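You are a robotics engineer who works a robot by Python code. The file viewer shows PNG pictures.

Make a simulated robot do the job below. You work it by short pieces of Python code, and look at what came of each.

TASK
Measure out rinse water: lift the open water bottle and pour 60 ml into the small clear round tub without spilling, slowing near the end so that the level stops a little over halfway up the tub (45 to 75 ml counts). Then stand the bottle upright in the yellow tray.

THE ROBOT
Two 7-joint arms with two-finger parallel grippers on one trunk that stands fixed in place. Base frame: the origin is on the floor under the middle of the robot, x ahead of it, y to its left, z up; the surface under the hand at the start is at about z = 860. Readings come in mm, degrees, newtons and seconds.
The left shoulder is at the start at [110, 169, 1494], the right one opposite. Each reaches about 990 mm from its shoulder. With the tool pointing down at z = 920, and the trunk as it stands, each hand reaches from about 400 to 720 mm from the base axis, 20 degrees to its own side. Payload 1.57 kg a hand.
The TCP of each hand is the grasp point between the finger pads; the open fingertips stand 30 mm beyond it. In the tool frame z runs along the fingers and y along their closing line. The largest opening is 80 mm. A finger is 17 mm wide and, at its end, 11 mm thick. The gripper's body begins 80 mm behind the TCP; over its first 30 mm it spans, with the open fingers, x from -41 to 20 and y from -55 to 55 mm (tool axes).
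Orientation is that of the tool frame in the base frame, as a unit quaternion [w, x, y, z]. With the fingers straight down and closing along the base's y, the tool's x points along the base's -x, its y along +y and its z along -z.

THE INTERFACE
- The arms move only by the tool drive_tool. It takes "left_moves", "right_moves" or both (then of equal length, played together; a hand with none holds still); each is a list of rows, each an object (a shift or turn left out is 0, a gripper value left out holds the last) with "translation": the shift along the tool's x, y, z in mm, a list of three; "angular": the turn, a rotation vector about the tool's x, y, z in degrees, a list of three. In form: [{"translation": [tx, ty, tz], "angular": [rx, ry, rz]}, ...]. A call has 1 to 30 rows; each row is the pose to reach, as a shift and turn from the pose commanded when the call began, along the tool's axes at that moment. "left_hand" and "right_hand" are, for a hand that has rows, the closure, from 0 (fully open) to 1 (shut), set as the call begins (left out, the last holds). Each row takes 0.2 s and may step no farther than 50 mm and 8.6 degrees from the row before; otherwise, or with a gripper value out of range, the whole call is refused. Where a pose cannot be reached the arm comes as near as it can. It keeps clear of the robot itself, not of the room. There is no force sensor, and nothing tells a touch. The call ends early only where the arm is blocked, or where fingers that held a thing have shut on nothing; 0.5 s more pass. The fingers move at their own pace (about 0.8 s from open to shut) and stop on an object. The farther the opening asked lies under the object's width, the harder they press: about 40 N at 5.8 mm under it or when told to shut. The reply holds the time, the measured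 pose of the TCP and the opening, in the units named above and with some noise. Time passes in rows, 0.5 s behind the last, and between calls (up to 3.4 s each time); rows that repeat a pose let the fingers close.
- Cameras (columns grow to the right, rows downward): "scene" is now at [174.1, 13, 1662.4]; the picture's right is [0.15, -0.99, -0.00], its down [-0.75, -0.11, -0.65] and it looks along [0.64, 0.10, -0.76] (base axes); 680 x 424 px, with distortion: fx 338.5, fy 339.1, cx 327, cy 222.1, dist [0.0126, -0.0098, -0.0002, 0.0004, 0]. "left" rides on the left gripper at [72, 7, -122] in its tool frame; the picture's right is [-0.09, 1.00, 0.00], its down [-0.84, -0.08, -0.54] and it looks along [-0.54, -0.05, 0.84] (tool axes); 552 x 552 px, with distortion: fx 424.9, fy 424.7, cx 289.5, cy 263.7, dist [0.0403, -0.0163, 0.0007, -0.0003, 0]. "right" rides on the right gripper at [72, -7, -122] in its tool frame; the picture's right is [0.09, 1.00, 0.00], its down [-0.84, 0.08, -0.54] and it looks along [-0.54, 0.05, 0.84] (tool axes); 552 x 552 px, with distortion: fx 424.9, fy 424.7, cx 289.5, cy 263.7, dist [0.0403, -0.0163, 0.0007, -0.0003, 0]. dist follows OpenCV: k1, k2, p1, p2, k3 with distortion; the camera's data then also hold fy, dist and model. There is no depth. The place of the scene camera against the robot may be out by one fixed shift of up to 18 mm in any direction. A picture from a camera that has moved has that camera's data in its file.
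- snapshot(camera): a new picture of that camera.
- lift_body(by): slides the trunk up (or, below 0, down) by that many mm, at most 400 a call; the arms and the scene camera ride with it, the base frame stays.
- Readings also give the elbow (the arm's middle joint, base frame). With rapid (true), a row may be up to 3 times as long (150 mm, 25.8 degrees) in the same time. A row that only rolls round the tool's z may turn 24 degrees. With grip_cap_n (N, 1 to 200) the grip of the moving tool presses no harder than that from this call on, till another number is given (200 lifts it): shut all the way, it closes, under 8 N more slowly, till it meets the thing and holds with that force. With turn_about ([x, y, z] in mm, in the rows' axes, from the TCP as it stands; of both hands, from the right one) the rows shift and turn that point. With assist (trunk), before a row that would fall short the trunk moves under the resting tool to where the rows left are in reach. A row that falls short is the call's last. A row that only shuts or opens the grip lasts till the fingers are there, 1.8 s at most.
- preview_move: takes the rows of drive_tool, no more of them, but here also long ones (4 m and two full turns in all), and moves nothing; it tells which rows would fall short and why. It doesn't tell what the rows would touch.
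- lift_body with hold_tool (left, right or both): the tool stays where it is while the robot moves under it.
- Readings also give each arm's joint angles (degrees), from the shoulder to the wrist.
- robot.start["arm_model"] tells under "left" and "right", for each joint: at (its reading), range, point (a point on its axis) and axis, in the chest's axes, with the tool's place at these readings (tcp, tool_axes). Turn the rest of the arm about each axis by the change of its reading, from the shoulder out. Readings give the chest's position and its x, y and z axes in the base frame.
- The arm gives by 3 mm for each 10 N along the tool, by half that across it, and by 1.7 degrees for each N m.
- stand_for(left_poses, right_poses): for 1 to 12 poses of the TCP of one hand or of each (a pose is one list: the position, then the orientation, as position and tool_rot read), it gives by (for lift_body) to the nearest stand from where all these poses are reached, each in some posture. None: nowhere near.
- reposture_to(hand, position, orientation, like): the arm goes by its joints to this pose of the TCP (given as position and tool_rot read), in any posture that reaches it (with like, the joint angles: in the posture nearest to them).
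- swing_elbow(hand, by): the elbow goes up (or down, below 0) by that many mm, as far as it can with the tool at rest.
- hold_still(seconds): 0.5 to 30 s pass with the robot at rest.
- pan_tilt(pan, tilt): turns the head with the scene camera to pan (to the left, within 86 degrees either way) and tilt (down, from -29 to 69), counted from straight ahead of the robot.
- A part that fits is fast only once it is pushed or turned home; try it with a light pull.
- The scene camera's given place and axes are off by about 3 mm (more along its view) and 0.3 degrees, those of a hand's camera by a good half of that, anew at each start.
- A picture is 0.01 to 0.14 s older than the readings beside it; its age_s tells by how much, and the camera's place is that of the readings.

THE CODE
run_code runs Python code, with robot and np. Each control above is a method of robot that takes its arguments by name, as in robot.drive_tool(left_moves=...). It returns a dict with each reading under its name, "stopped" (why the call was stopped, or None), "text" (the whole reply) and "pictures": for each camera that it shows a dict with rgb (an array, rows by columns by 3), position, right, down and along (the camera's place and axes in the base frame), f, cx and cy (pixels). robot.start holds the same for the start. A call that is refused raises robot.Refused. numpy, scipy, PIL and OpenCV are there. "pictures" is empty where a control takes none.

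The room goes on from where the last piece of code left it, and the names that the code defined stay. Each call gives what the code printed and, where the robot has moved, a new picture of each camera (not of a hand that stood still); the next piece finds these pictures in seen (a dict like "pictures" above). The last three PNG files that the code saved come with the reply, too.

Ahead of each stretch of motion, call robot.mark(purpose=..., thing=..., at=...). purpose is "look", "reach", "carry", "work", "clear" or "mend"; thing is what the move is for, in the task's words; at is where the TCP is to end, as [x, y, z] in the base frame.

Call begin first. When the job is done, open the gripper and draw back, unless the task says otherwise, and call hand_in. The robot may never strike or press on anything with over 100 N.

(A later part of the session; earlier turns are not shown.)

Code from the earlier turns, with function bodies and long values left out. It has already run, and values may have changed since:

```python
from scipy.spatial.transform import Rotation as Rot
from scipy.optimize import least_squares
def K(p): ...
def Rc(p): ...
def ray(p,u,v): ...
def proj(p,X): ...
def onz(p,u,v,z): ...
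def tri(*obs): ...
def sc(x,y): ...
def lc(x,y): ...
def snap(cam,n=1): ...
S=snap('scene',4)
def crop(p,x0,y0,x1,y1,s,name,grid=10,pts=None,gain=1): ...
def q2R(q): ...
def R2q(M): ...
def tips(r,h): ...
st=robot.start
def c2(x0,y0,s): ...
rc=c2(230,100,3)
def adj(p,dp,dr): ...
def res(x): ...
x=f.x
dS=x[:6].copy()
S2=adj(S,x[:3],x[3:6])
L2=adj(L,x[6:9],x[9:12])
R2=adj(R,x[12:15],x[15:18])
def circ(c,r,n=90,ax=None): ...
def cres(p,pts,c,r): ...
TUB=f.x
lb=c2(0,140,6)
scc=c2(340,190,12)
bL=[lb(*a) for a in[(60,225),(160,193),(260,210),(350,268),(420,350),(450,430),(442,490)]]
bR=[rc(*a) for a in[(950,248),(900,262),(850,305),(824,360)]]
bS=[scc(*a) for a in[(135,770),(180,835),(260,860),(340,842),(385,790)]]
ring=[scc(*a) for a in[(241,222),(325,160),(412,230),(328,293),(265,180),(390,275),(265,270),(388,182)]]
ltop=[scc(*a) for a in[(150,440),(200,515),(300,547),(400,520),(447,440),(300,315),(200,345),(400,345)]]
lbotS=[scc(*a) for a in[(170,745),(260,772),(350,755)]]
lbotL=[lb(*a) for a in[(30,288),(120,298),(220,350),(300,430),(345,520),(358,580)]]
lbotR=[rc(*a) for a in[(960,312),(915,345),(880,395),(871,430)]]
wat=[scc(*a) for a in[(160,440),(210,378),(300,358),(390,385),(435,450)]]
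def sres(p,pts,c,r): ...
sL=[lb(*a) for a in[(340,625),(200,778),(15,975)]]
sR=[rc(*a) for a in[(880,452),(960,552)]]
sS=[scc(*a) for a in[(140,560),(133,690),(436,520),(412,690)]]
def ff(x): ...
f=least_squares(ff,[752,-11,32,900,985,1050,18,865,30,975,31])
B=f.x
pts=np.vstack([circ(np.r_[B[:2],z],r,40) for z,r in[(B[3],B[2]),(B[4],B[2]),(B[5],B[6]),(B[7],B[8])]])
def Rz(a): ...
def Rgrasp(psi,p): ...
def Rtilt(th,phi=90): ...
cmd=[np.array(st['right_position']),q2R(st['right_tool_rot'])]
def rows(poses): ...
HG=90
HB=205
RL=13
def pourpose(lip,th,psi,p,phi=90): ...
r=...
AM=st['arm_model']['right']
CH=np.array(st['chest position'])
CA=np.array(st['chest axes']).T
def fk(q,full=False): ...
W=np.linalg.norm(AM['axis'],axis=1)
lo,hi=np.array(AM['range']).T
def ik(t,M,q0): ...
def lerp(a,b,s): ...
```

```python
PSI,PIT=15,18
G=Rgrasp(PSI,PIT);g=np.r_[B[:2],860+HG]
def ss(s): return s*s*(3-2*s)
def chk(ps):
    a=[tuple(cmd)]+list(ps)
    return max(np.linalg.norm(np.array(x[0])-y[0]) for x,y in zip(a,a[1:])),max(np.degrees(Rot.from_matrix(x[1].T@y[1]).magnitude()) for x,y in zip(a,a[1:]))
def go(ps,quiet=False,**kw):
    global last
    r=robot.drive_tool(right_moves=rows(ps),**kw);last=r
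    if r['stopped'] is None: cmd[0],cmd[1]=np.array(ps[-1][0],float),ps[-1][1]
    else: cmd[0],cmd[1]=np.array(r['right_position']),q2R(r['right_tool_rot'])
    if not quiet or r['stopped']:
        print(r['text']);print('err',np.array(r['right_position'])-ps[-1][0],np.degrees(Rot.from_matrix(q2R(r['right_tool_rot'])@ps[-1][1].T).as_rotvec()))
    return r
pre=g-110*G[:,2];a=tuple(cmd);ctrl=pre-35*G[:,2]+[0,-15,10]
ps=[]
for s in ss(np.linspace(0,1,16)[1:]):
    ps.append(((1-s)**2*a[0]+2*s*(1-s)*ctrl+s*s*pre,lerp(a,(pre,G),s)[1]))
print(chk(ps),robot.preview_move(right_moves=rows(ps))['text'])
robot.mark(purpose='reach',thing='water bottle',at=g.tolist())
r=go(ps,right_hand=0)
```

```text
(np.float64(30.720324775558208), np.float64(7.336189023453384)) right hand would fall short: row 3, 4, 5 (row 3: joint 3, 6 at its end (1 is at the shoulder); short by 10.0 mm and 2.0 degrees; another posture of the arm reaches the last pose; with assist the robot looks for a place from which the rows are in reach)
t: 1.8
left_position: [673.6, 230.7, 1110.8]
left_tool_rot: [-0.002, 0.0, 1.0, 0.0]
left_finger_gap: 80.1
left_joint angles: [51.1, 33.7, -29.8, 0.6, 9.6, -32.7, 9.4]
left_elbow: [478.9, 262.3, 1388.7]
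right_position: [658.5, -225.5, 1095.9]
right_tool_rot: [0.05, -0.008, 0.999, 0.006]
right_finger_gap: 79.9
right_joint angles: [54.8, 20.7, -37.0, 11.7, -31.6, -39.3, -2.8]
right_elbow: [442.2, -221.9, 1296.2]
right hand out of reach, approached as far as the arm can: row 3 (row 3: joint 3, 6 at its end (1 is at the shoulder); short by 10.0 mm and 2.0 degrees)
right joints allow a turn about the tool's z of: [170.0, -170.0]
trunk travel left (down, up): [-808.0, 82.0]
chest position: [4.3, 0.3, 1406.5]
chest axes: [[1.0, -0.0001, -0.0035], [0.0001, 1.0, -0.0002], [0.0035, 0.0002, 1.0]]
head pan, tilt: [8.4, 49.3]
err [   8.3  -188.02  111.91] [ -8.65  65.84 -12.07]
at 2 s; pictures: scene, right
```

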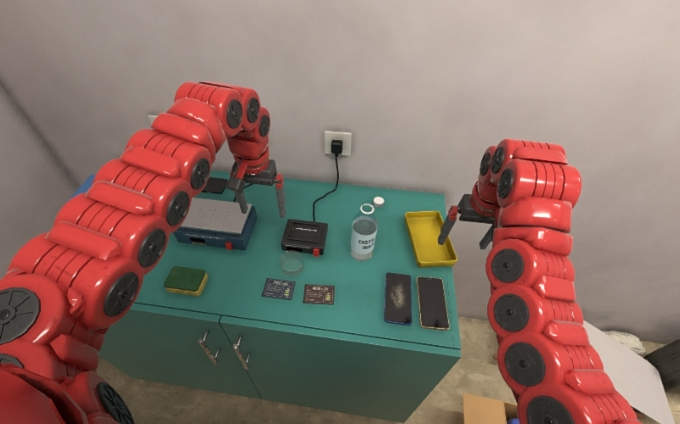

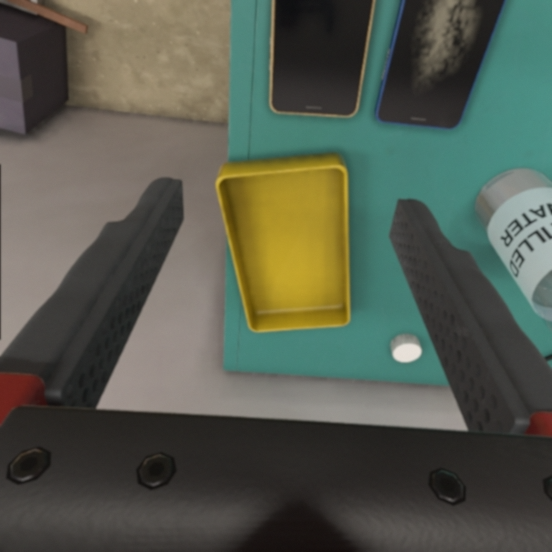

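```python
print(r['stopped'],[k for k in r])
def sync(r): cmd[0],cmd[1]=np.array(r['right_position']),q2R(r['right_tool_rot'])
sync(r);R3=seen['right']
print(fk(np.array(r['right_joint angles'])),cmd)
def pv(ps): return robot.preview_move(right_moves=rows(ps))['text']
a=tuple(cmd)
tail=[(g,G),(g+[0,0,40],G),pourpose([690,110,1040],40,PSI,PIT),pourpose([670,166,955],70,PSI,PIT),pourpose([670,166,930],83,PSI,PIT),pourpose([690,110,1040],40,PSI,PIT),(g+[0,0,60],G),([805,-208,1010],Rgrasp(5,PIT)),([805,-208,953],Rgrasp(5,PIT))]
cands={}
for nm,n,fp,fr in[('lin',12,lambda s:s,lambda s:s),('ss',14,ss,ss),('rotlead',14,ss,lambda s:np.sin(s*np.pi/2))]:
    ps=[(lerp(a,(pre,G),fp(s))[0],lerp(a,(pre,G),fr(s))[1]) for s in np.linspace(0,1,n+1)[1:]]
    cands[nm]=ps;print(nm,chk(ps),pv(ps),'|',pv(ps+tail))
```

```text
None ['stopped', 'text', 't', 'left_position', 'left_tool_rot', 'left_finger_gap', 'left_joint angles', 'left_elbow', 'right_position', 'right_tool_rot', 'right_finger_gap', 'right_joint angles', 'right_elbow', 'right hand out of reach, approached as far as the arm can', "right joints allow a turn about the tool's z of", 'trunk travel left (down, up)', 'chest position', 'chest axes', 'head pan, tilt', 'pictures']
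(array([ 673.46, -223.06, 1081.6 ]), array([[-0.99, -0.02,  0.1 ],
       [-0.02,  1.  ,  0.01],
       [-0.1 ,  0.01, -0.99]])) [array([ 658.5, -225.5, 1095.9]), array([[-0.99, -0.02,  0.1 ],
       [-0.02,  1.  ,  0.01],
       [-0.1 ,  0.01, -0.99]])]
lin (np.float64(18.246824808890327), np.float64(5.62470513795377)) right hand would fall short: row 1, 2 (row 1: joint 3, 6 at its end (1 is at the shoulder); short by 18.0 mm and 6.0 degrees; another posture of the arm reaches the last pose; with assist the robot looks for a place from which the rows are in reach) | right hand would fall short: row 1, 2 (row 1: joint 3, 6 at its end (1 is at the shoulder); short by 18.0 mm and 6.0 degrees; another posture of the arm reaches the last pose; with assist the robot looks for a place from which the rows are in reach)
ss (np.float64(23.30061010581318), np.float64(7.18256807703716)) right hand would fall short: row 2 (row 2: joint 3, 6 at its end (1 is at the shoulder); short by 9.0 mm and 3.0 degrees; another posture of the arm reaches the last pose; with assist the robot looks for a place from which the rows are in reach) | right hand would fall short: row 2 (row 2: joint 3, 6 at its end (1 is at the shoulder); short by 9.0 mm and 3.0 degrees; another posture of the arm reaches the last pose; with assist the robot looks for a place from which the rows are in reach)
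rotlead (np.float64(23.30061010581318), np.float64(7.557205968078919)) right hand would fall short: row 1, 2, 3, 4 (row 1: joint 3, 6 at its end (1 is at the shoulder); short by 3.0 mm and 8.0 degrees; another posture of the arm reaches the last pose; with assist the robot looks for a place from which the rows are in reach) | right hand would fall short: row 1, 2, 3, 4 (row 1: joint 3, 6 at its end (1 is at the shoulder); short by 3.0 mm and 8.0 degrees; another posture of the arm reaches the last pose; with assist the robot looks for a place from which the rows are in reach)
at 2 s; pictures: scene
```

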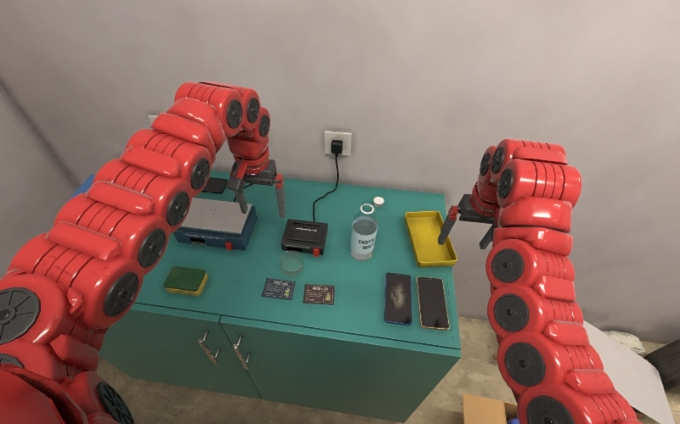

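```python
def bez(P_,s):
    P_=[np.array(p,float) for p in P_]
    while len(P_)>1: P_=[(1-s)*x+s*y for x,y in zip(P_,P_[1:])]
    return P_[0]
cands={}
for d in[(40,0,-40),(60,0,-20),(30,40,-60),(0,0,-60),(60,40,-20)]:
    ps=[(bez([a[0],a[0]+d,pre-30*G[:,2]+[0,-30,10],pre],s),lerp(a,(pre,G),s)[1]) for s in ss(np.linspace(0,1,15)[1:])]
    cands[d]=ps;print(d,chk(ps),pv(ps+tail))
q0=np.array(last['right_joint angles'])
qq,e=ik(pre,G,np.array([37,22,-28,-13,12,16,-26.]));print(qq,e)
for s in np.linspace(0,1,9): print(fk(q0+(qq-q0)*s)[0],fk(q0+(qq-q0)*s)[1][:,2])
```

```text
(40, 0, -40) (np.float64(30.888734797139488), np.float64(7.18256807703716)) every row is in reach
(60, 0, -20) (np.float64(32.145446633295066), np.float64(7.18256807703716)) every row is in reach
(30, 40, -60) (np.float64(27.274235430835006), np.float64(7.18256807703716)) every row is in reach
(0, 0, -60) (np.float64(29.56973637739158), np.float64(7.18256807703716)) every row is in reach
(60, 40, -20) (np.float64(29.040925409848793), np.float64(7.18256807703716)) every row is in reach
[ 36.54  20.91 -27.4  -12.7    8.61  16.95 -26.45] 0.008577343809929095
[ 673.46 -223.06 1081.6 ] [ 0.1   0.01 -0.99]
[ 714.16 -179.92 1044.43] [ 0.26  0.06 -0.96]
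[ 737.01 -128.22 1012.35] [ 0.4   0.16 -0.9 ]
[742.7  -77.18 987.75] [ 0.5   0.28 -0.82]
[735.16 -35.36 971.97] [ 0.59  0.38 -0.71]
[719.37  -8.97 964.65] [ 0.67  0.44 -0.6 ]
[699.16  -1.11 964.48] [ 0.76  0.43 -0.49]
[676.13 -11.66 970.63] [ 0.84  0.37 -0.39]
[650.2  -37.48 984.  ] [ 0.92  0.25 -0.31]
at 2 s; pictures: scene
```

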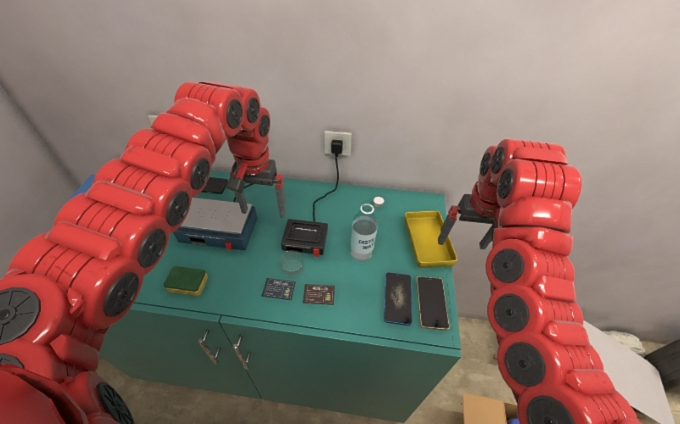

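```python
def go(ps,quiet=False,check=True,**kw):
    global last
    if check:
        t=pv(ps);assert t.startswith('every row'),t
    r=robot.drive_tool(right_moves=rows(ps),**kw);last=r
    bad=r['stopped'] is not None or 'out of reach' in r['text']
    if bad: sync(r)
    else: cmd[0],cmd[1]=np.array(ps[-1][0],float),ps[-1][1]
    if not quiet or bad:
        print(r['text']);print('err',np.array(r['right_position'])-ps[-1][0],np.degrees(Rot.from_matrix(q2R(r['right_tool_rot'])@ps[-1][1].T).as_rotvec()))
    assert not bad
    return r
robot.mark(purpose='reach',thing='water bottle',at=g.tolist())
r=go(cands[(40,0,-40)])
```

```text
t: 6.2
left_position: [673.6, 233.0, 1111.9]
left_tool_rot: [-0.002, 0.0, 1.0, 0.0]
left_finger_gap: 80.1
left_joint angles: [50.6, 33.8, -29.5, 0.5, 9.8, -32.6, 9.2]
left_elbow: [480.6, 263.4, 1388.9]
right_position: [648.6, -38.6, 985.2]
right_tool_rot: [0.582, -0.106, 0.803, 0.078]
right_finger_gap: 79.9
right_joint angles: [7.9, -1.6, -21.3, 25.9, 10.4, -13.1, -56.7]
right_elbow: [229.8, -55.2, 1057.0]
right joints allow a turn about the tool's z of: [260.0, -260.0]
trunk travel left (down, up): [-808.0, 82.0]
chest position: [4.0, 0.2, 1408.7]
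chest axes: [[1.0, 0.0, -0.0026], [0.0, 1.0, -0.0007], [0.0026, 0.0007, 1.0]]
head pan, tilt: [8.4, 49.3]
err [-1.6  -1.12  1.21] [0.07 0.14 0.12]
at 6 s; pictures: scene, right
```

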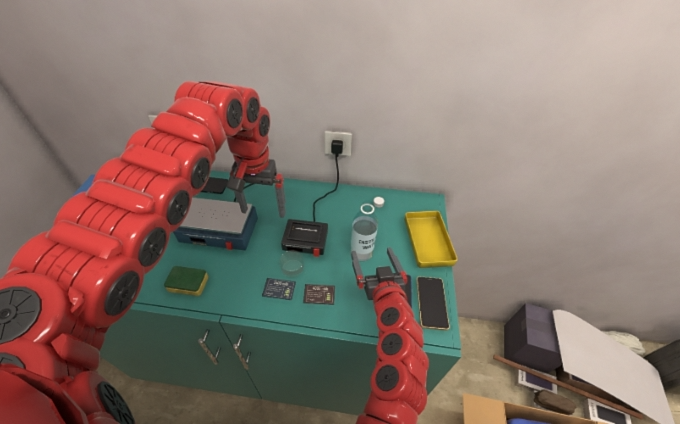

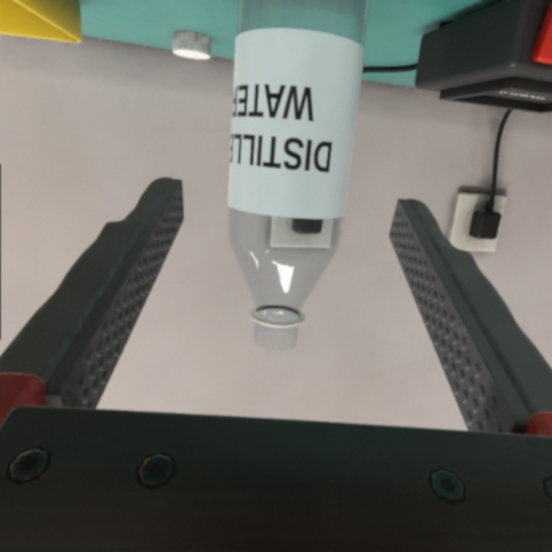

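```python
R4=snap('right',4)
print(R4['position'])
pts=np.vstack([circ(np.r_[B[:2],z],r,40) for z,r in[(B[3],B[2]),(B[4],B[2]),(B[5],B[6])]])
crop(R4,210,190,360,365,6,'a.png',gain=3)
crop(R4,200,0,390,365,3,'b.png',pts=proj(R4,pts))
def prof(p,u,v,c):
    d=ray(p,u,v);w=np.array(c[:2])-p['position'][:2];s=w@d[:2]/(d[:2]@d[:2]);X=p['position']+s*d
    n=np.array([-d[1],d[0]])/np.linalg.norm(d[:2])
    return X[2]-860,(X[:2]-c[:2])@n
im=R4['rgb'].astype(float);k=im[...,1]-im[...,0]
for v in(90,120,150,180,200):
    row=k[v-1:v+2].mean(0);gr=np.gradient(row)
    u0=215+np.argmax(gr[215:245]);u1=335+np.argmin(gr[335:375])
    print(v,u0,u1,prof(R4,u0,v,B),prof(R4,u1,v,B))
```

```text
[518.5 -80.6 955. ]
90 233 359 (np.float64(65.72825164181006), np.float64(-32.67930341988582)) (np.float64(59.98117095702867), np.float64(33.39558682656612))
120 231 355 (np.float64(80.58889052871166), np.float64(-32.972316772406394)) (np.float64(74.79530924296125), np.float64(33.241760040246604))
150 233 352 (np.float64(95.8119681369601), np.float64(-31.13082213356789)) (np.float64(90.14124243991546), np.float64(33.60869260016789))
180 228 348 (np.float64(111.96095580609983), np.float64(-33.015357888786625)) (np.float64(106.11805837827819), np.float64(33.43894804156584))
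200 228 345 (np.float64(122.91668735110886), np.float64(-32.46945248053627)) (np.float64(117.1329102830839), np.float64(33.13419795143974))
at 6 s; pictures: a.png, b.png
```

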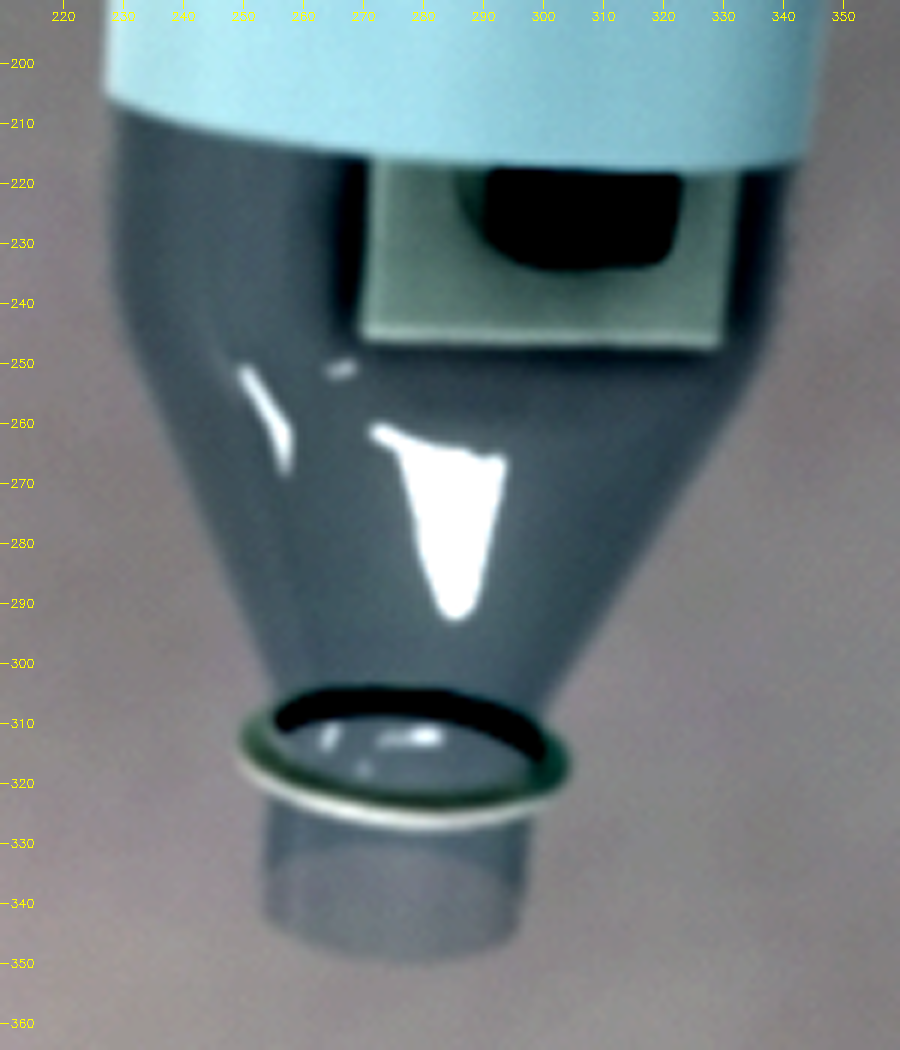

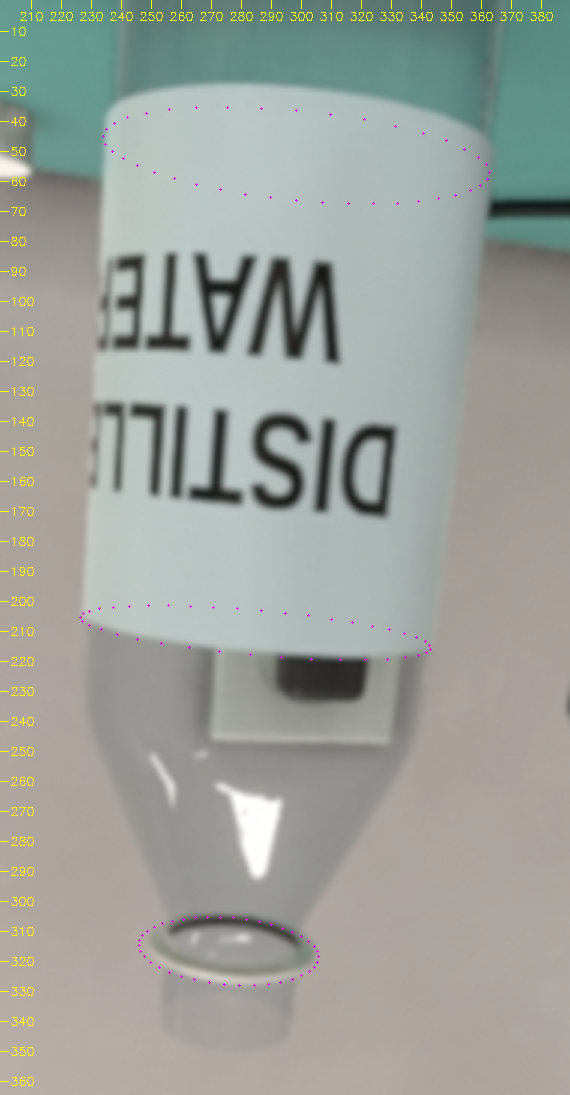

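```python
ra=c2(210,190,6)
for a_ in[(112,130),(110,240),(118,310),(150,400),(200,520),(245,620),(275,690),(265,810),(261,905),(797,180),(787,260),(772,330),(735,405),(660,520),(590,630),(548,700),(534,830),(521,915)]:
    print(a_,np.array(prof(R4,*ra(*a_),B)))
print(np.array(prof(R4,*ra(391,908),B)))
zz=np.array([1.5,4,10,140,148,156,186,207.]);rr=np.array([27,30,32,32,31,28,12.8,12.8])
def vol(th,over=0,rr=rr):
    z=np.linspace(zz[0],zz[-1],800);r=np.interp(z,zz,rr);t=np.radians(th)
    # liquid where height <= lip+over ; height = z cos - x sin
    h=zz[-1]*np.cos(t)-rr[-1]*np.sin(t)+over;x=np.clip((z*np.cos(t)-h)/np.sin(t),-r,r)
    A=r*r*np.arccos(x/r)-x*np.sqrt(r*r-x*x);return A.mean()*(zz[-1]-zz[0])/1000
def vup(h):
    z=np.linspace(zz[0],h,400);return (np.pi*np.interp(z,zz,rr)**2).mean()*(h-zz[0])/1000
print(vup(114.5),vup(207))
for th in range(60,88,2):print(th,round(vol(th)),round(vol(th,2)))
def vtub(h):
    z=np.linspace(2,h,100);return (np.pi*np.interp(z,[2,40],[28.2,33.2])**2).mean()*(h-2)/1000
print([(h,round(vtub(h))) for h in(10,15,19,21,23,24,25,28,40)])
```

```text
(112, 130) [129.2  -32.02]
(110, 240) [139.65 -31.67]
(118, 310) [146.4  -30.57]
(150, 400) [155.18 -27.06]
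(200, 520) [167.16 -21.52]
(245, 620) [177.38 -16.44]
(275, 690) [184.65 -12.95]
(265, 810) [197.64 -13.07]
(261, 905) [208.13 -12.77]
(797, 180) [128.17  33.02]
(787, 260) [135.84  32.99]
(772, 330) [142.73  32.38]
(735, 405) [150.53  29.71]
(660, 520) [163.05  23.74]
(590, 630) [175.31  18.02]
(548, 700) [183.22  14.55]
(534, 830) [197.34  14.46]
(521, 915) [206.82  14.  ]
[207.6    0.59]
360.55694196177603 540.7542997770156
60 517 523
62 512 518
64 505 512
66 498 505
68 488 497
70 477 487
72 462 474
74 444 458
76 421 436
78 389 408
80 350 371
82 307 329
84 262 284
86 216 238
[(10, 21), (15, 34), (19, 46), (21, 52), (23, 58), (24, 61), (25, 64), (28, 73), (40, 113)]
at 6 s; pictures: none, as the robot has not moved
```

```python
HB=207.5;RL=13.4
g=np.array([751.3,-10.0,860+HG]);a=tuple(cmd)
robot.mark(purpose='reach',thing='water bottle',at=g.tolist())
r=go([lerp(a,(g,G),s) for s in ss(np.linspace(0,1,8)[1:])])
assert np.linalg.norm(np.array(r['right_position'])-g)<4
r=go([(g,G)],right_hand=1,grip_cap_n=25,check=False)
```

```text
t: 8.1
left_position: [673.7, 233.0, 1111.9]
left_tool_rot: [-0.001, 0.0, 1.0, 0.0]
left_finger_gap: 80.1
left_joint angles: [50.9, 33.8, -29.7, 0.5, 9.8, -32.6, 9.3]
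left_elbow: [479.5, 264.0, 1390.5]
right_position: [748.1, -11.8, 950.0]
right_tool_rot: [0.583, -0.105, 0.802, 0.078]
right_finger_gap: 79.9
right_joint angles: [15.7, 6.2, -18.0, 14.6, 14.4, -5.4, -51.2]
right_elbow: [327.4, -86.2, 1056.6]
right joints allow a turn about the tool's z of: [290.0, -310.0]
trunk travel left (down, up): [-808.0, 82.0]
chest position: [4.5, 1.7, 1408.3]
chest axes: [[1.0, 0.0, -0.003], [0.0, 1.0, -0.0007], [0.003, 0.0007, 1.0]]
head pan, tilt: [8.4, 49.3]
err [-3.2 -1.8  0. ] [ 0.16 -0.01  0.03]
t: 9.1
left_position: [673.9, 233.0, 1111.8]
left_tool_rot: [-0.002, 0.0, 1.0, 0.0]
left_finger_gap: 80.1
left_joint angles: [50.8, 33.8, -29.6, 0.5, 9.8, -32.6, 9.3]
left_elbow: [478.6, 264.4, 1385.2]
right_position: [750.4, -11.3, 948.5]
right_tool_rot: [0.581, -0.105, 0.803, 0.078]
right_finger_gap: 65.5
right_joint angles: [16.2, 6.3, -18.2, 14.5, 13.6, -5.4, -50.8]
right_elbow: [328.6, -84.4, 1059.0]
right joints allow a turn about the tool's z of: [290.0, -310.0]
trunk travel left (down, up): [-808.0, 82.0]
chest position: [4.8, 1.8, 1408.3]
chest axes: [[1.0, 0.0, -0.0032], [0.0, 1.0, -0.0007], [0.0032, 0.0007, 1.0]]
head pan, tilt: [8.4, 49.3]
err [-0.9 -1.3 -1.5] [0.13 0.24 0.03]
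at 9 s; pictures: scene, right
```

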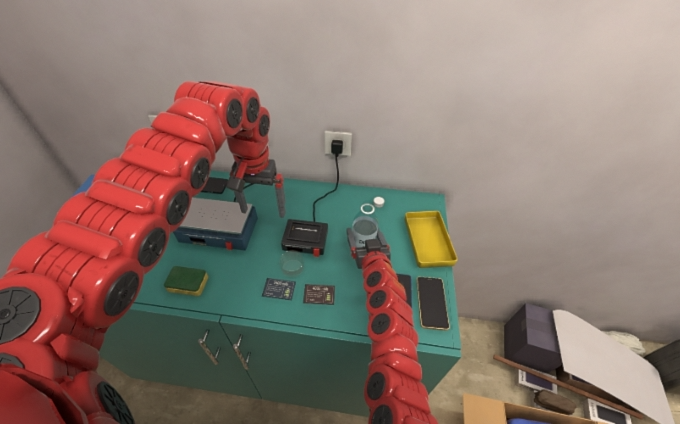

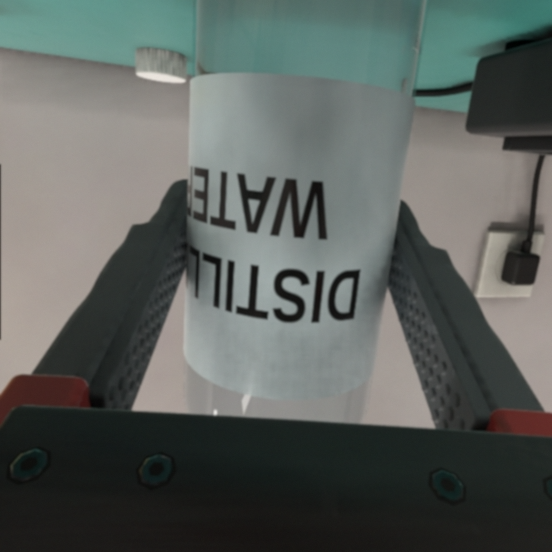

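```python
R5=snap('right',2);L0=snap('left',6);S0=snap('scene',6)
HG=89.0
LIP=np.array([670.,166.])
def lipz(th):
    t=np.radians(th);return max(860+14+HB*np.cos(t)+19.6*np.sin(t),931)
def pp(th): return pourpose(np.r_[LIP,lipz(th)],th,PSI,PIT)
axb=G.T@np.array([0,0,1.])
def lowest(t,M):
    ax=M@axb;b=circ(t-HG*ax,33,36,ax)
    f_=np.array([t+M@np.array([x,y*s,z]) for s in(-1,1) for x,y,z in[(8.5,44,30),(-8.5,44,30),(10,53,-5),(-10,53,-5),(20,55,-80),(-41,55,-80),(98,30,-122)]])
    return round(b[:,2].min()-860),round(f_[:,2].min()-860),(t+(HB-HG)*ax).round()
n=28;end=pp(70)[0];ps=[]
for i in range(1,n+1):
    u=i/n;s=ss(np.clip((i-3)/(n-3),0,1));th=70*s
    sx=ss(np.clip((i-2)/(n-6),0,1))
    t=g+(end-g)*sx
    t[2]=g[2]+38*ss(min(1,i/6))+(end[2]-g[2]-38)*ss(np.clip((i-9)/(n-9),0,1))
    ps.append((t,Rtilt(th)@G));print(i,round(th),t,lowest(*ps[-1]))
print(chk(ps),pv(ps+[pp(78),pp(86)]))
for th in(74,78,80,83,86):print(th,lipz(th),lowest(*pp(th)))
carry=ps
```

```text
1 0 [751.3  -10.   952.81] (4, 37, array([ 751.,  -10., 1071.]))
2 0 [751.3  -10.   959.85] (11, 44, array([ 751.,  -10., 1078.]))
3 0 [750.81  -9.64 969.  ] (20, 53, array([ 751.,  -10., 1088.]))
4 0 [749.41  -8.6  978.15] (29, 63, array([ 749.,   -8., 1097.]))
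5 1 [747.18  -6.95 985.19] (35, 70, array([ 747.,   -4., 1104.]))
6 3 [744.21  -4.77 988.  ] (38, 73, array([ 744.,    1., 1106.]))
7 5 [740.61  -2.1  988.  ] (37, 73, array([ 741.,    8., 1106.]))
8 7 [736.46   0.97 988.  ] (36, 74, array([ 736.,   16., 1106.]))
9 10 [731.85   4.37 988.  ] (35, 75, array([ 732.,   25., 1105.]))
10 13 [726.87   8.05 987.58] (33, 76, array([ 727.,   35., 1103.]))
11 17 [721.61  11.93 986.38] (32, 76, array([ 722.,   46., 1100.]))
12 21 [716.18  15.95 984.48] (30, 76, array([ 716.,   58., 1095.]))
13 25 [710.65  20.03 981.99] (27, 75, array([ 711.,   69., 1090.]))
14 29 [705.12  24.12 979.  ] (25, 75, array([ 705.,   81., 1083.]))
15 33 [699.69  28.13 975.59] (23, 74, array([ 700.,   92., 1075.]))
16 37 [694.43  32.01 971.86] (21, 68, array([ 694.,  103., 1066.]))
17 41 [689.45  35.69 967.9 ] (19, 62, array([ 689.,  114., 1057.]))
18 45 [684.84  39.1  963.8 ] (18, 57, array([ 685.,  123., 1047.]))
19 49 [680.69  42.17 959.65] (17, 51, array([ 681.,  132., 1037.]))
20 53 [677.09  44.83 955.55] (16, 46, array([ 677.,  140., 1027.]))
21 57 [674.12  47.02 951.59] (15, 41, array([ 674.,  146., 1017.]))
22 60 [671.89  48.66 947.86] (15, 37, array([ 672.,  151., 1007.]))
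23 63 [670.49  49.7  944.45] (14, 33, array([670., 155., 999.]))
24 65 [670.    50.06 941.46] (14, 30, array([670., 158., 991.]))
25 67 [670.    50.06 938.97] (14, 27, array([670., 159., 985.]))
26 69 [670.    50.06 937.07] (14, 25, array([670., 160., 980.]))
27 70 [670.    50.06 935.87] (14, 24, array([670., 161., 977.]))
28 70 [670.    50.06 935.45] (14, 23, array([670., 161., 976.]))
(np.float64(9.313407960560975), np.float64(4.197759999999997)) every row is in reach
74 950.0354805724184 (14, 18, array([670., 162., 963.]))
78 936.3133688190677 (14, 13, array([670., 163., 949.]))
80 931 (16, 12, array([670., 164., 944.]))
83 931 (26, 19, array([670., 164., 944.]))
86 931 (37, 26, array([670., 165., 944.]))
at 9 s; pictures: scene
```

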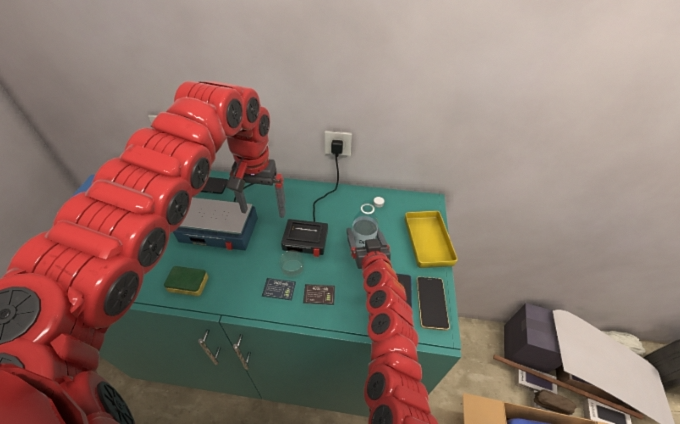

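```python
robot.mark(purpose='carry',thing='water bottle',at=carry[-1][0].tolist())
r=go(carry)
L1=snap('left',2);S1=snap('scene',2)
def bpts(r):
    t=np.array(r['right_position']);M=q2R(r['right_tool_rot']);ax=M@axb
    return np.vstack([circ(t+(h-HG)*ax,rad,30,ax) for h,rad in[(207.5,13.4),(191,17),(125.5,33),(41.5,33)]])
def tilt(r): return np.degrees(np.arccos((q2R(r['right_tool_rot'])@axb)[2]))
tubp=np.vstack([circ(TUB[:3],TUB[3],40),circ(np.r_[TUB[:2],862],TUB[4],40)])
cS=lambda p:adj(p,dS[:3],dS[3:]);cL=lambda p:adj(p,x[6:9],x[9:12])
print(tilt(r))
crop(L1,0,0,300,220,4,'a.png',pts=proj(cL(L1),np.vstack([bpts(r),tubp])))
crop(S1,260,210,400,310,8,'b.png',pts=proj(cS(S1),np.vstack([bpts(r),tubp])))
```

```text
t: 15.3
left_position: [673.9, 233.4, 1111.7]
left_tool_rot: [-0.002, 0.0, 1.0, -0.001]
left_finger_gap: 80.1
left_joint angles: [50.8, 33.8, -29.6, 0.6, 9.9, -32.7, 9.3]
left_elbow: [477.6, 263.7, 1385.7]
right_position: [668.2, 49.1, 936.0]
right_tool_rot: [0.418, -0.422, 0.701, -0.396]
right_finger_gap: 65.5
right_joint angles: [-20.0, 7.3, -14.1, 14.4, -95.9, -15.8, 6.9]
right_elbow: [267.1, 7.0, 1050.8]
right joints allow a turn about the tool's z of: [160.0, -190.0]
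trunk travel left (down, up): [-808.0, 82.0]
chest position: [4.8, 1.4, 1406.6]
chest axes: [[1.0, 0.0, -0.0032], [0.0, 1.0, -0.001], [0.0032, 0.001, 1.0]]
head pan, tilt: [8.4, 49.3]
err [-1.8  -0.96  0.55] [0.09 0.02 0.21]
69.90571414158448
at 15 s; pictures: scene, right, a.png, b.png
```

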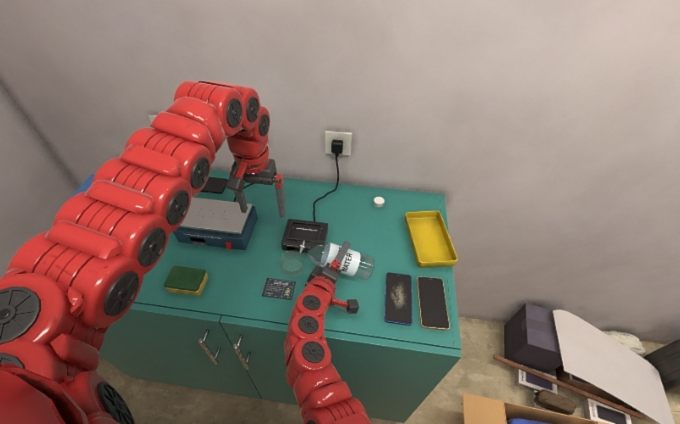

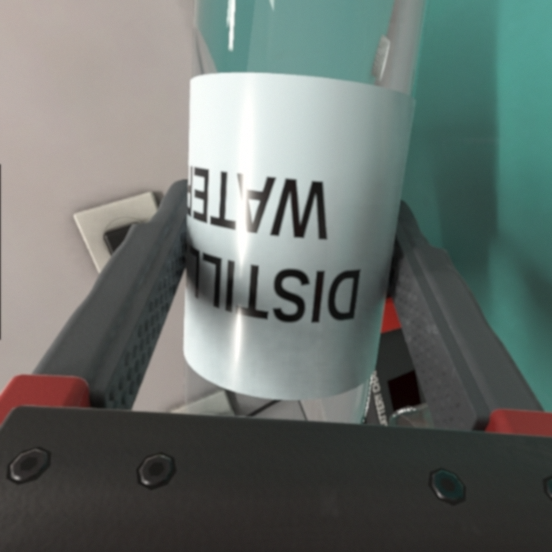

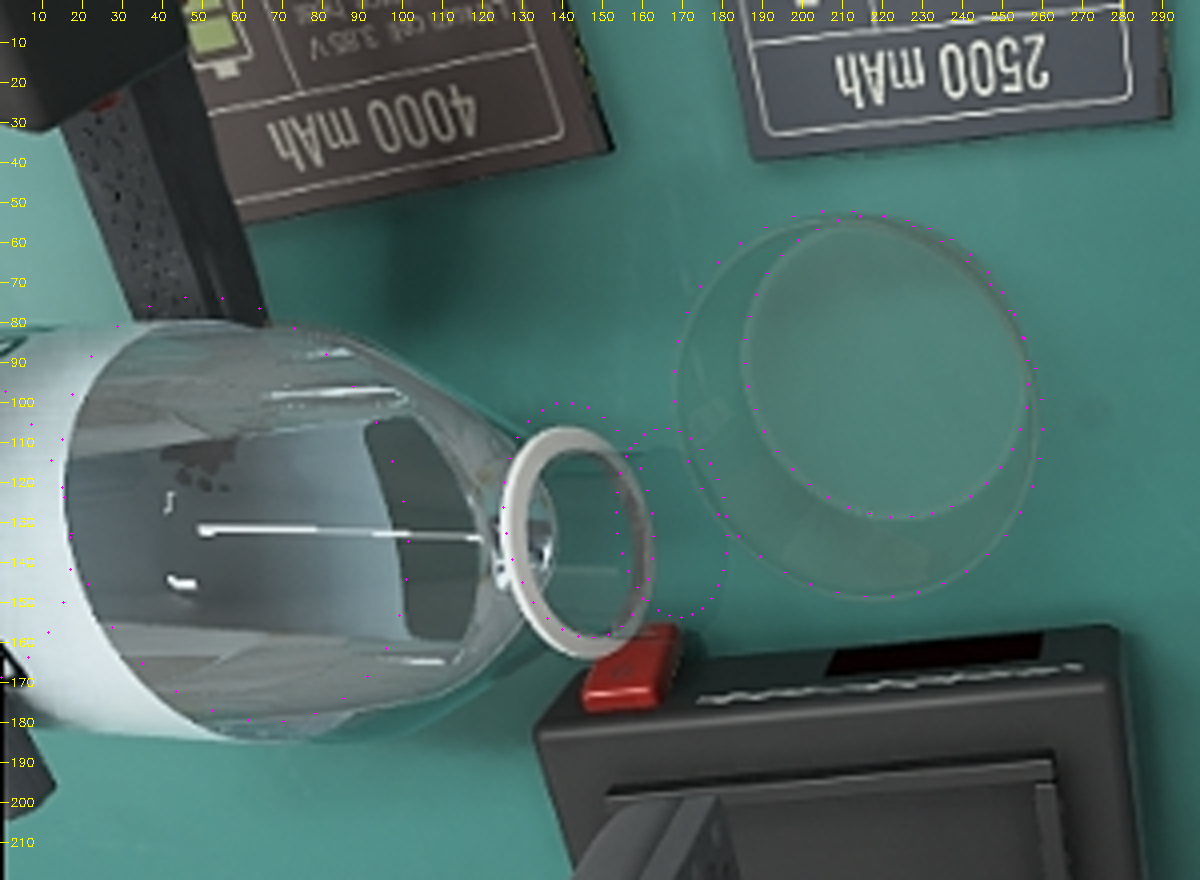

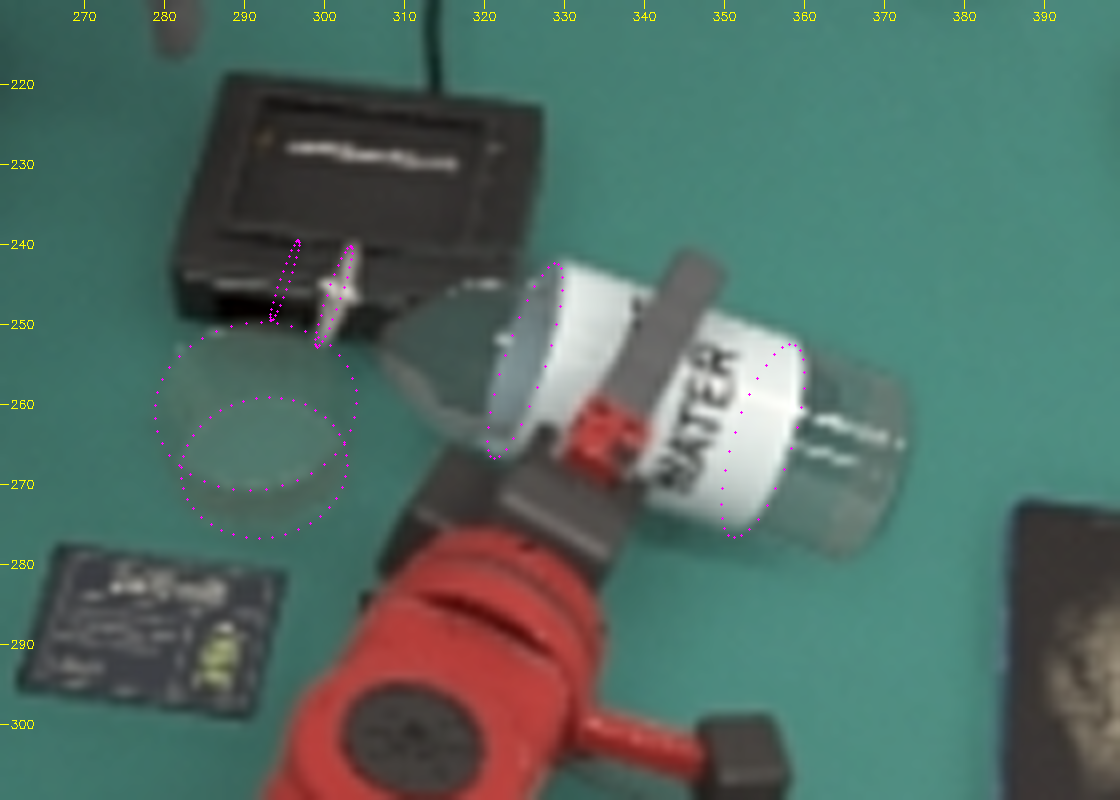

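```python
t_=np.array(last['right_position'])+[3,0,0];M=q2R(last['right_tool_rot']);ax=M@axb
dn=np.array([0,0,-1.])+ax*ax[2];dn/=np.linalg.norm(dn)
lipw=t_+(207-HG)*ax+12.8*dn
for h in range(156,196,3):
    X=t_+(h-HG)*ax+np.interp(h,zz,rr)*dn
    print(h,proj(cL(L1),X)[0],proj(cS(S1),X)[0],round(X[2]-lipw[2],1),round(vol(tilt(last),X[2]-lipw[2])))
def levelpts(hs,n=60): return np.vstack([circ(np.r_[TUB[:2],860+h],np.interp(h,[2,40],[28.2,33.2]),n) for h in hs])
crop(seen['right'],330,330,480,450,6,'a.png',pts=proj(seen['right'],tubp))
```

```text
156 [129.38 122.24] [310.91 255.38] -31.8 247
159 [131.53 122.88] [310.02 254.74] -29.3 269
162 [133.71 123.53] [309.13 254.09] -26.9 290
165 [135.92 124.19] [308.23 253.45] -24.4 311
168 [138.17 124.86] [307.33 252.79] -22.0 331
171 [140.45 125.54] [306.43 252.14] -19.5 351
174 [142.76 126.23] [305.52 251.49] -17.0 369
177 [145.11 126.93] [304.61 250.83] -14.6 387
180 [147.5  127.64] [303.7  250.17] -12.1 405
183 [149.92 128.36] [302.78 249.5 ] -9.7 421
186 [152.38 129.09] [301.86 248.84] -7.2 436
189 [156.28 129.15] [300.77 248.47] -6.2 443
192 [160.21 129.2 ] [299.67 248.11] -5.2 449
195 [164.17 129.26] [298.58 247.74] -4.1 455
at 15 s; pictures: a.png
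```

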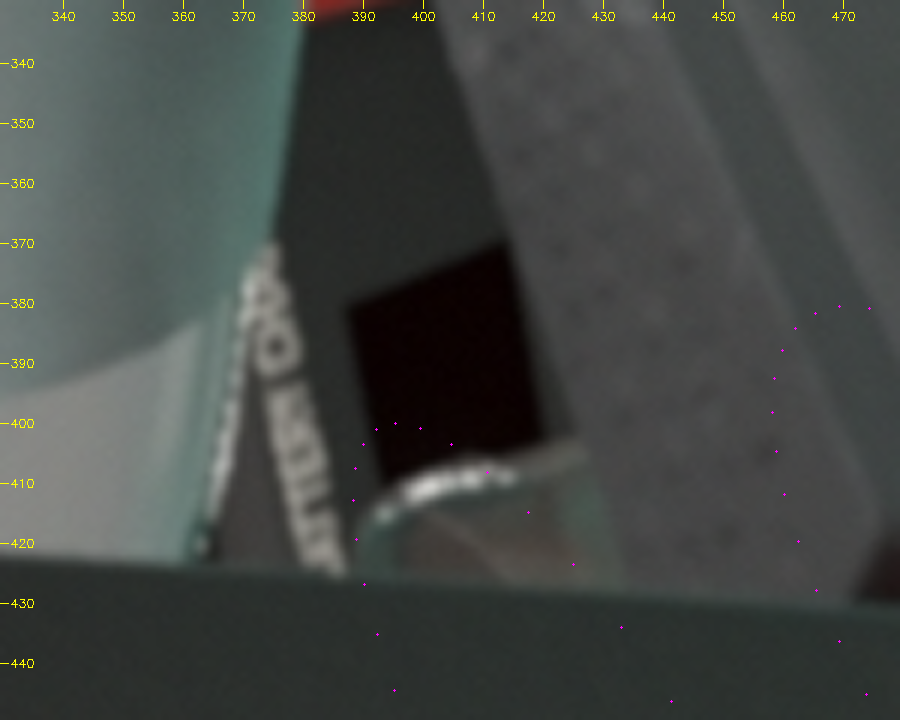

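```python
LIP=np.array([669.5,166.])
TH=70
def tiltto(th,n,ease=ss,**kw):
    global TH
    ps=[pp(TH+(th-TH)*ease(i/n)) for i in range(1,n+1)]
    r=go(ps,quiet=True,**kw);TH=th
    print('t',r['t'],'tilt',round(tilt(r),2),r['right_position'],r['right_finger_gap']);return r
def look(hs=None):
    global L1,S1
    L1=snap('left',1);S1=snap('scene',1)
    crop(L1,110,35,280,175,7,'a.png',pts=None if hs is None else proj(cL(L1),levelpts(hs)))
    crop(S1,270,230,330,285,16,'b.png',pts=None if hs is None else proj(cS(S1),levelpts(hs)))
robot.mark(purpose='work',thing='water bottle',at=pp(83)[0].tolist())
r=tiltto(80.3,14)
look()
```

```text
t 18.8 tilt 80.1 [667.9, 46.2, 925.4] 65.5
at 19 s; pictures: scene, right, a.png, b.png
```

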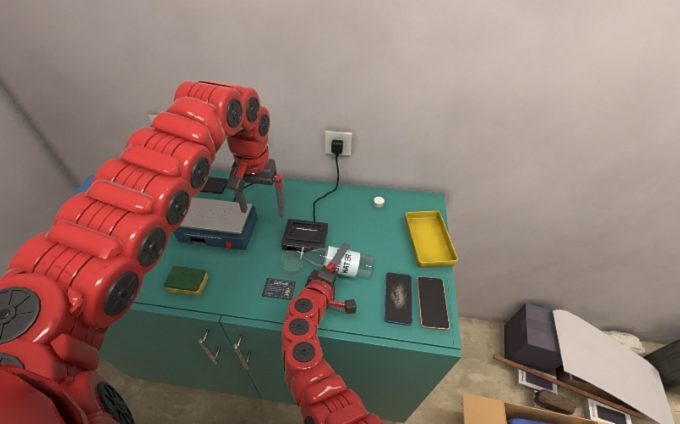

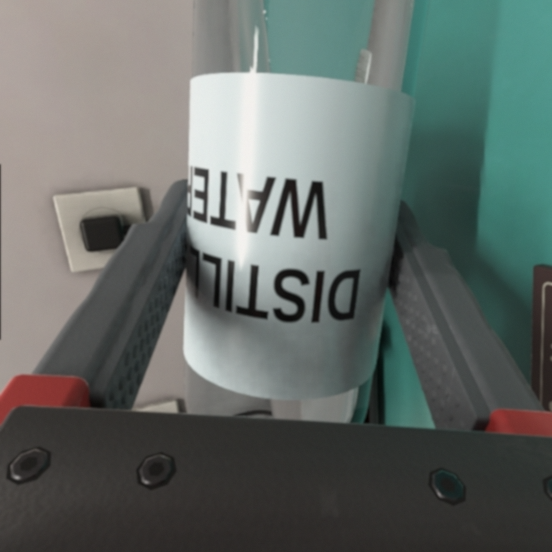

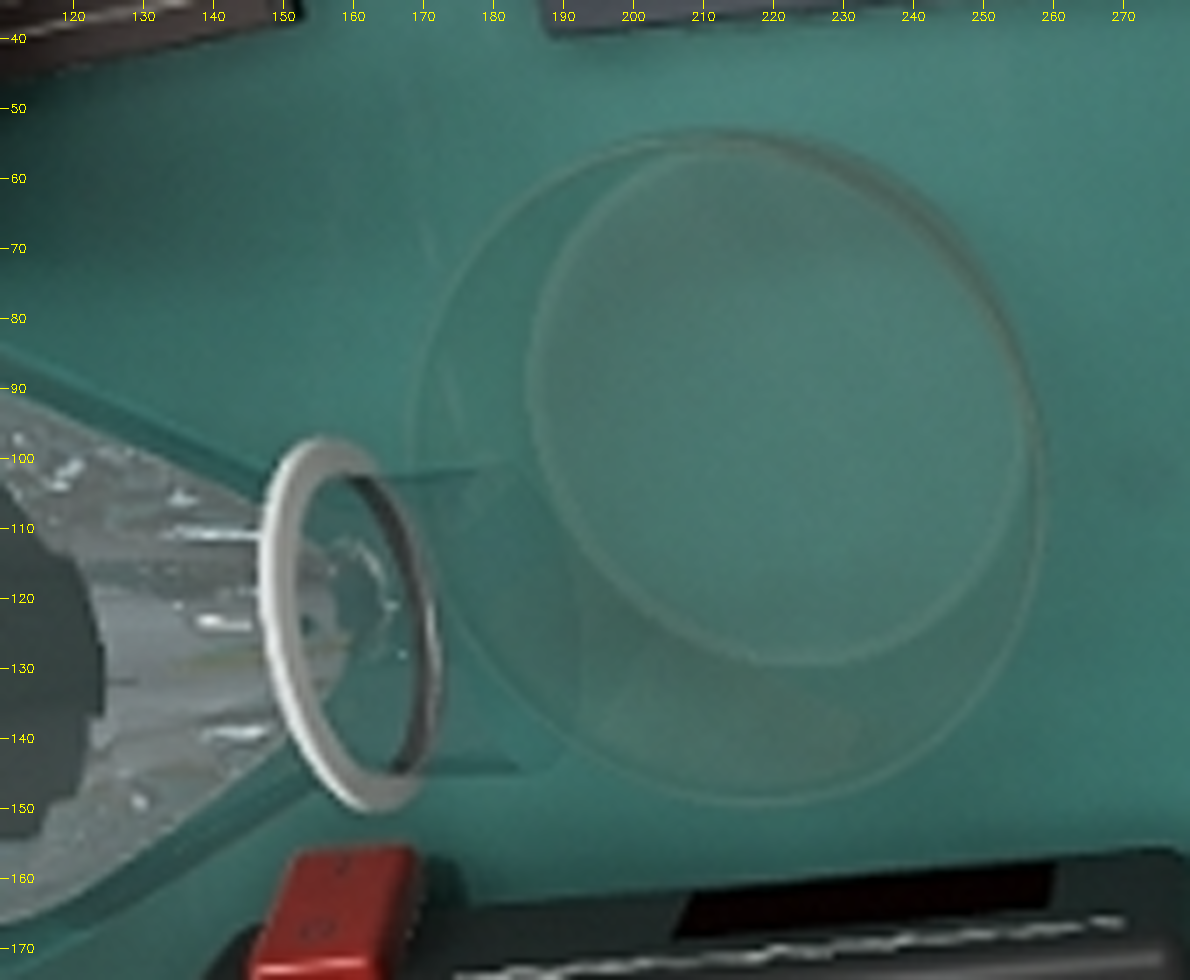

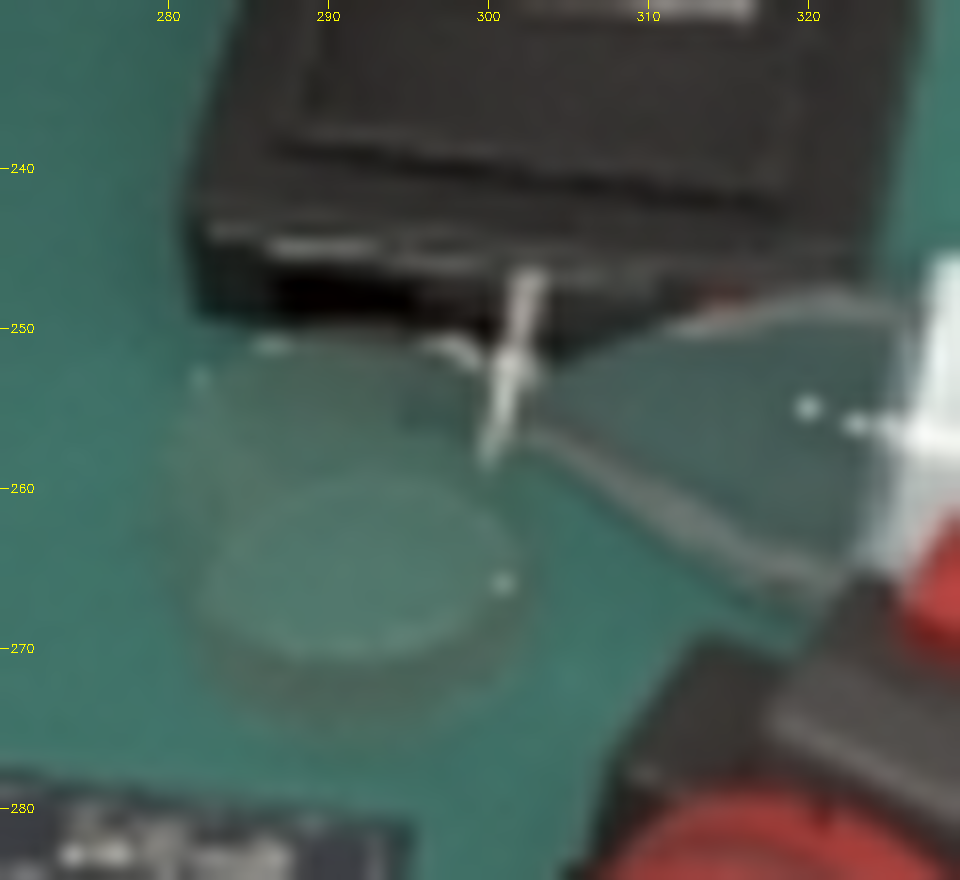

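```python
Le,Se=L1,S1
LIP=np.array([669.5,168.])
r=tiltto(83.7,9)
look()
```

```text
t 21.5 tilt 83.64 [668.5, 49.0, 931.8] 65.5
at 23 s; pictures: scene, right, a.png, b.png
```

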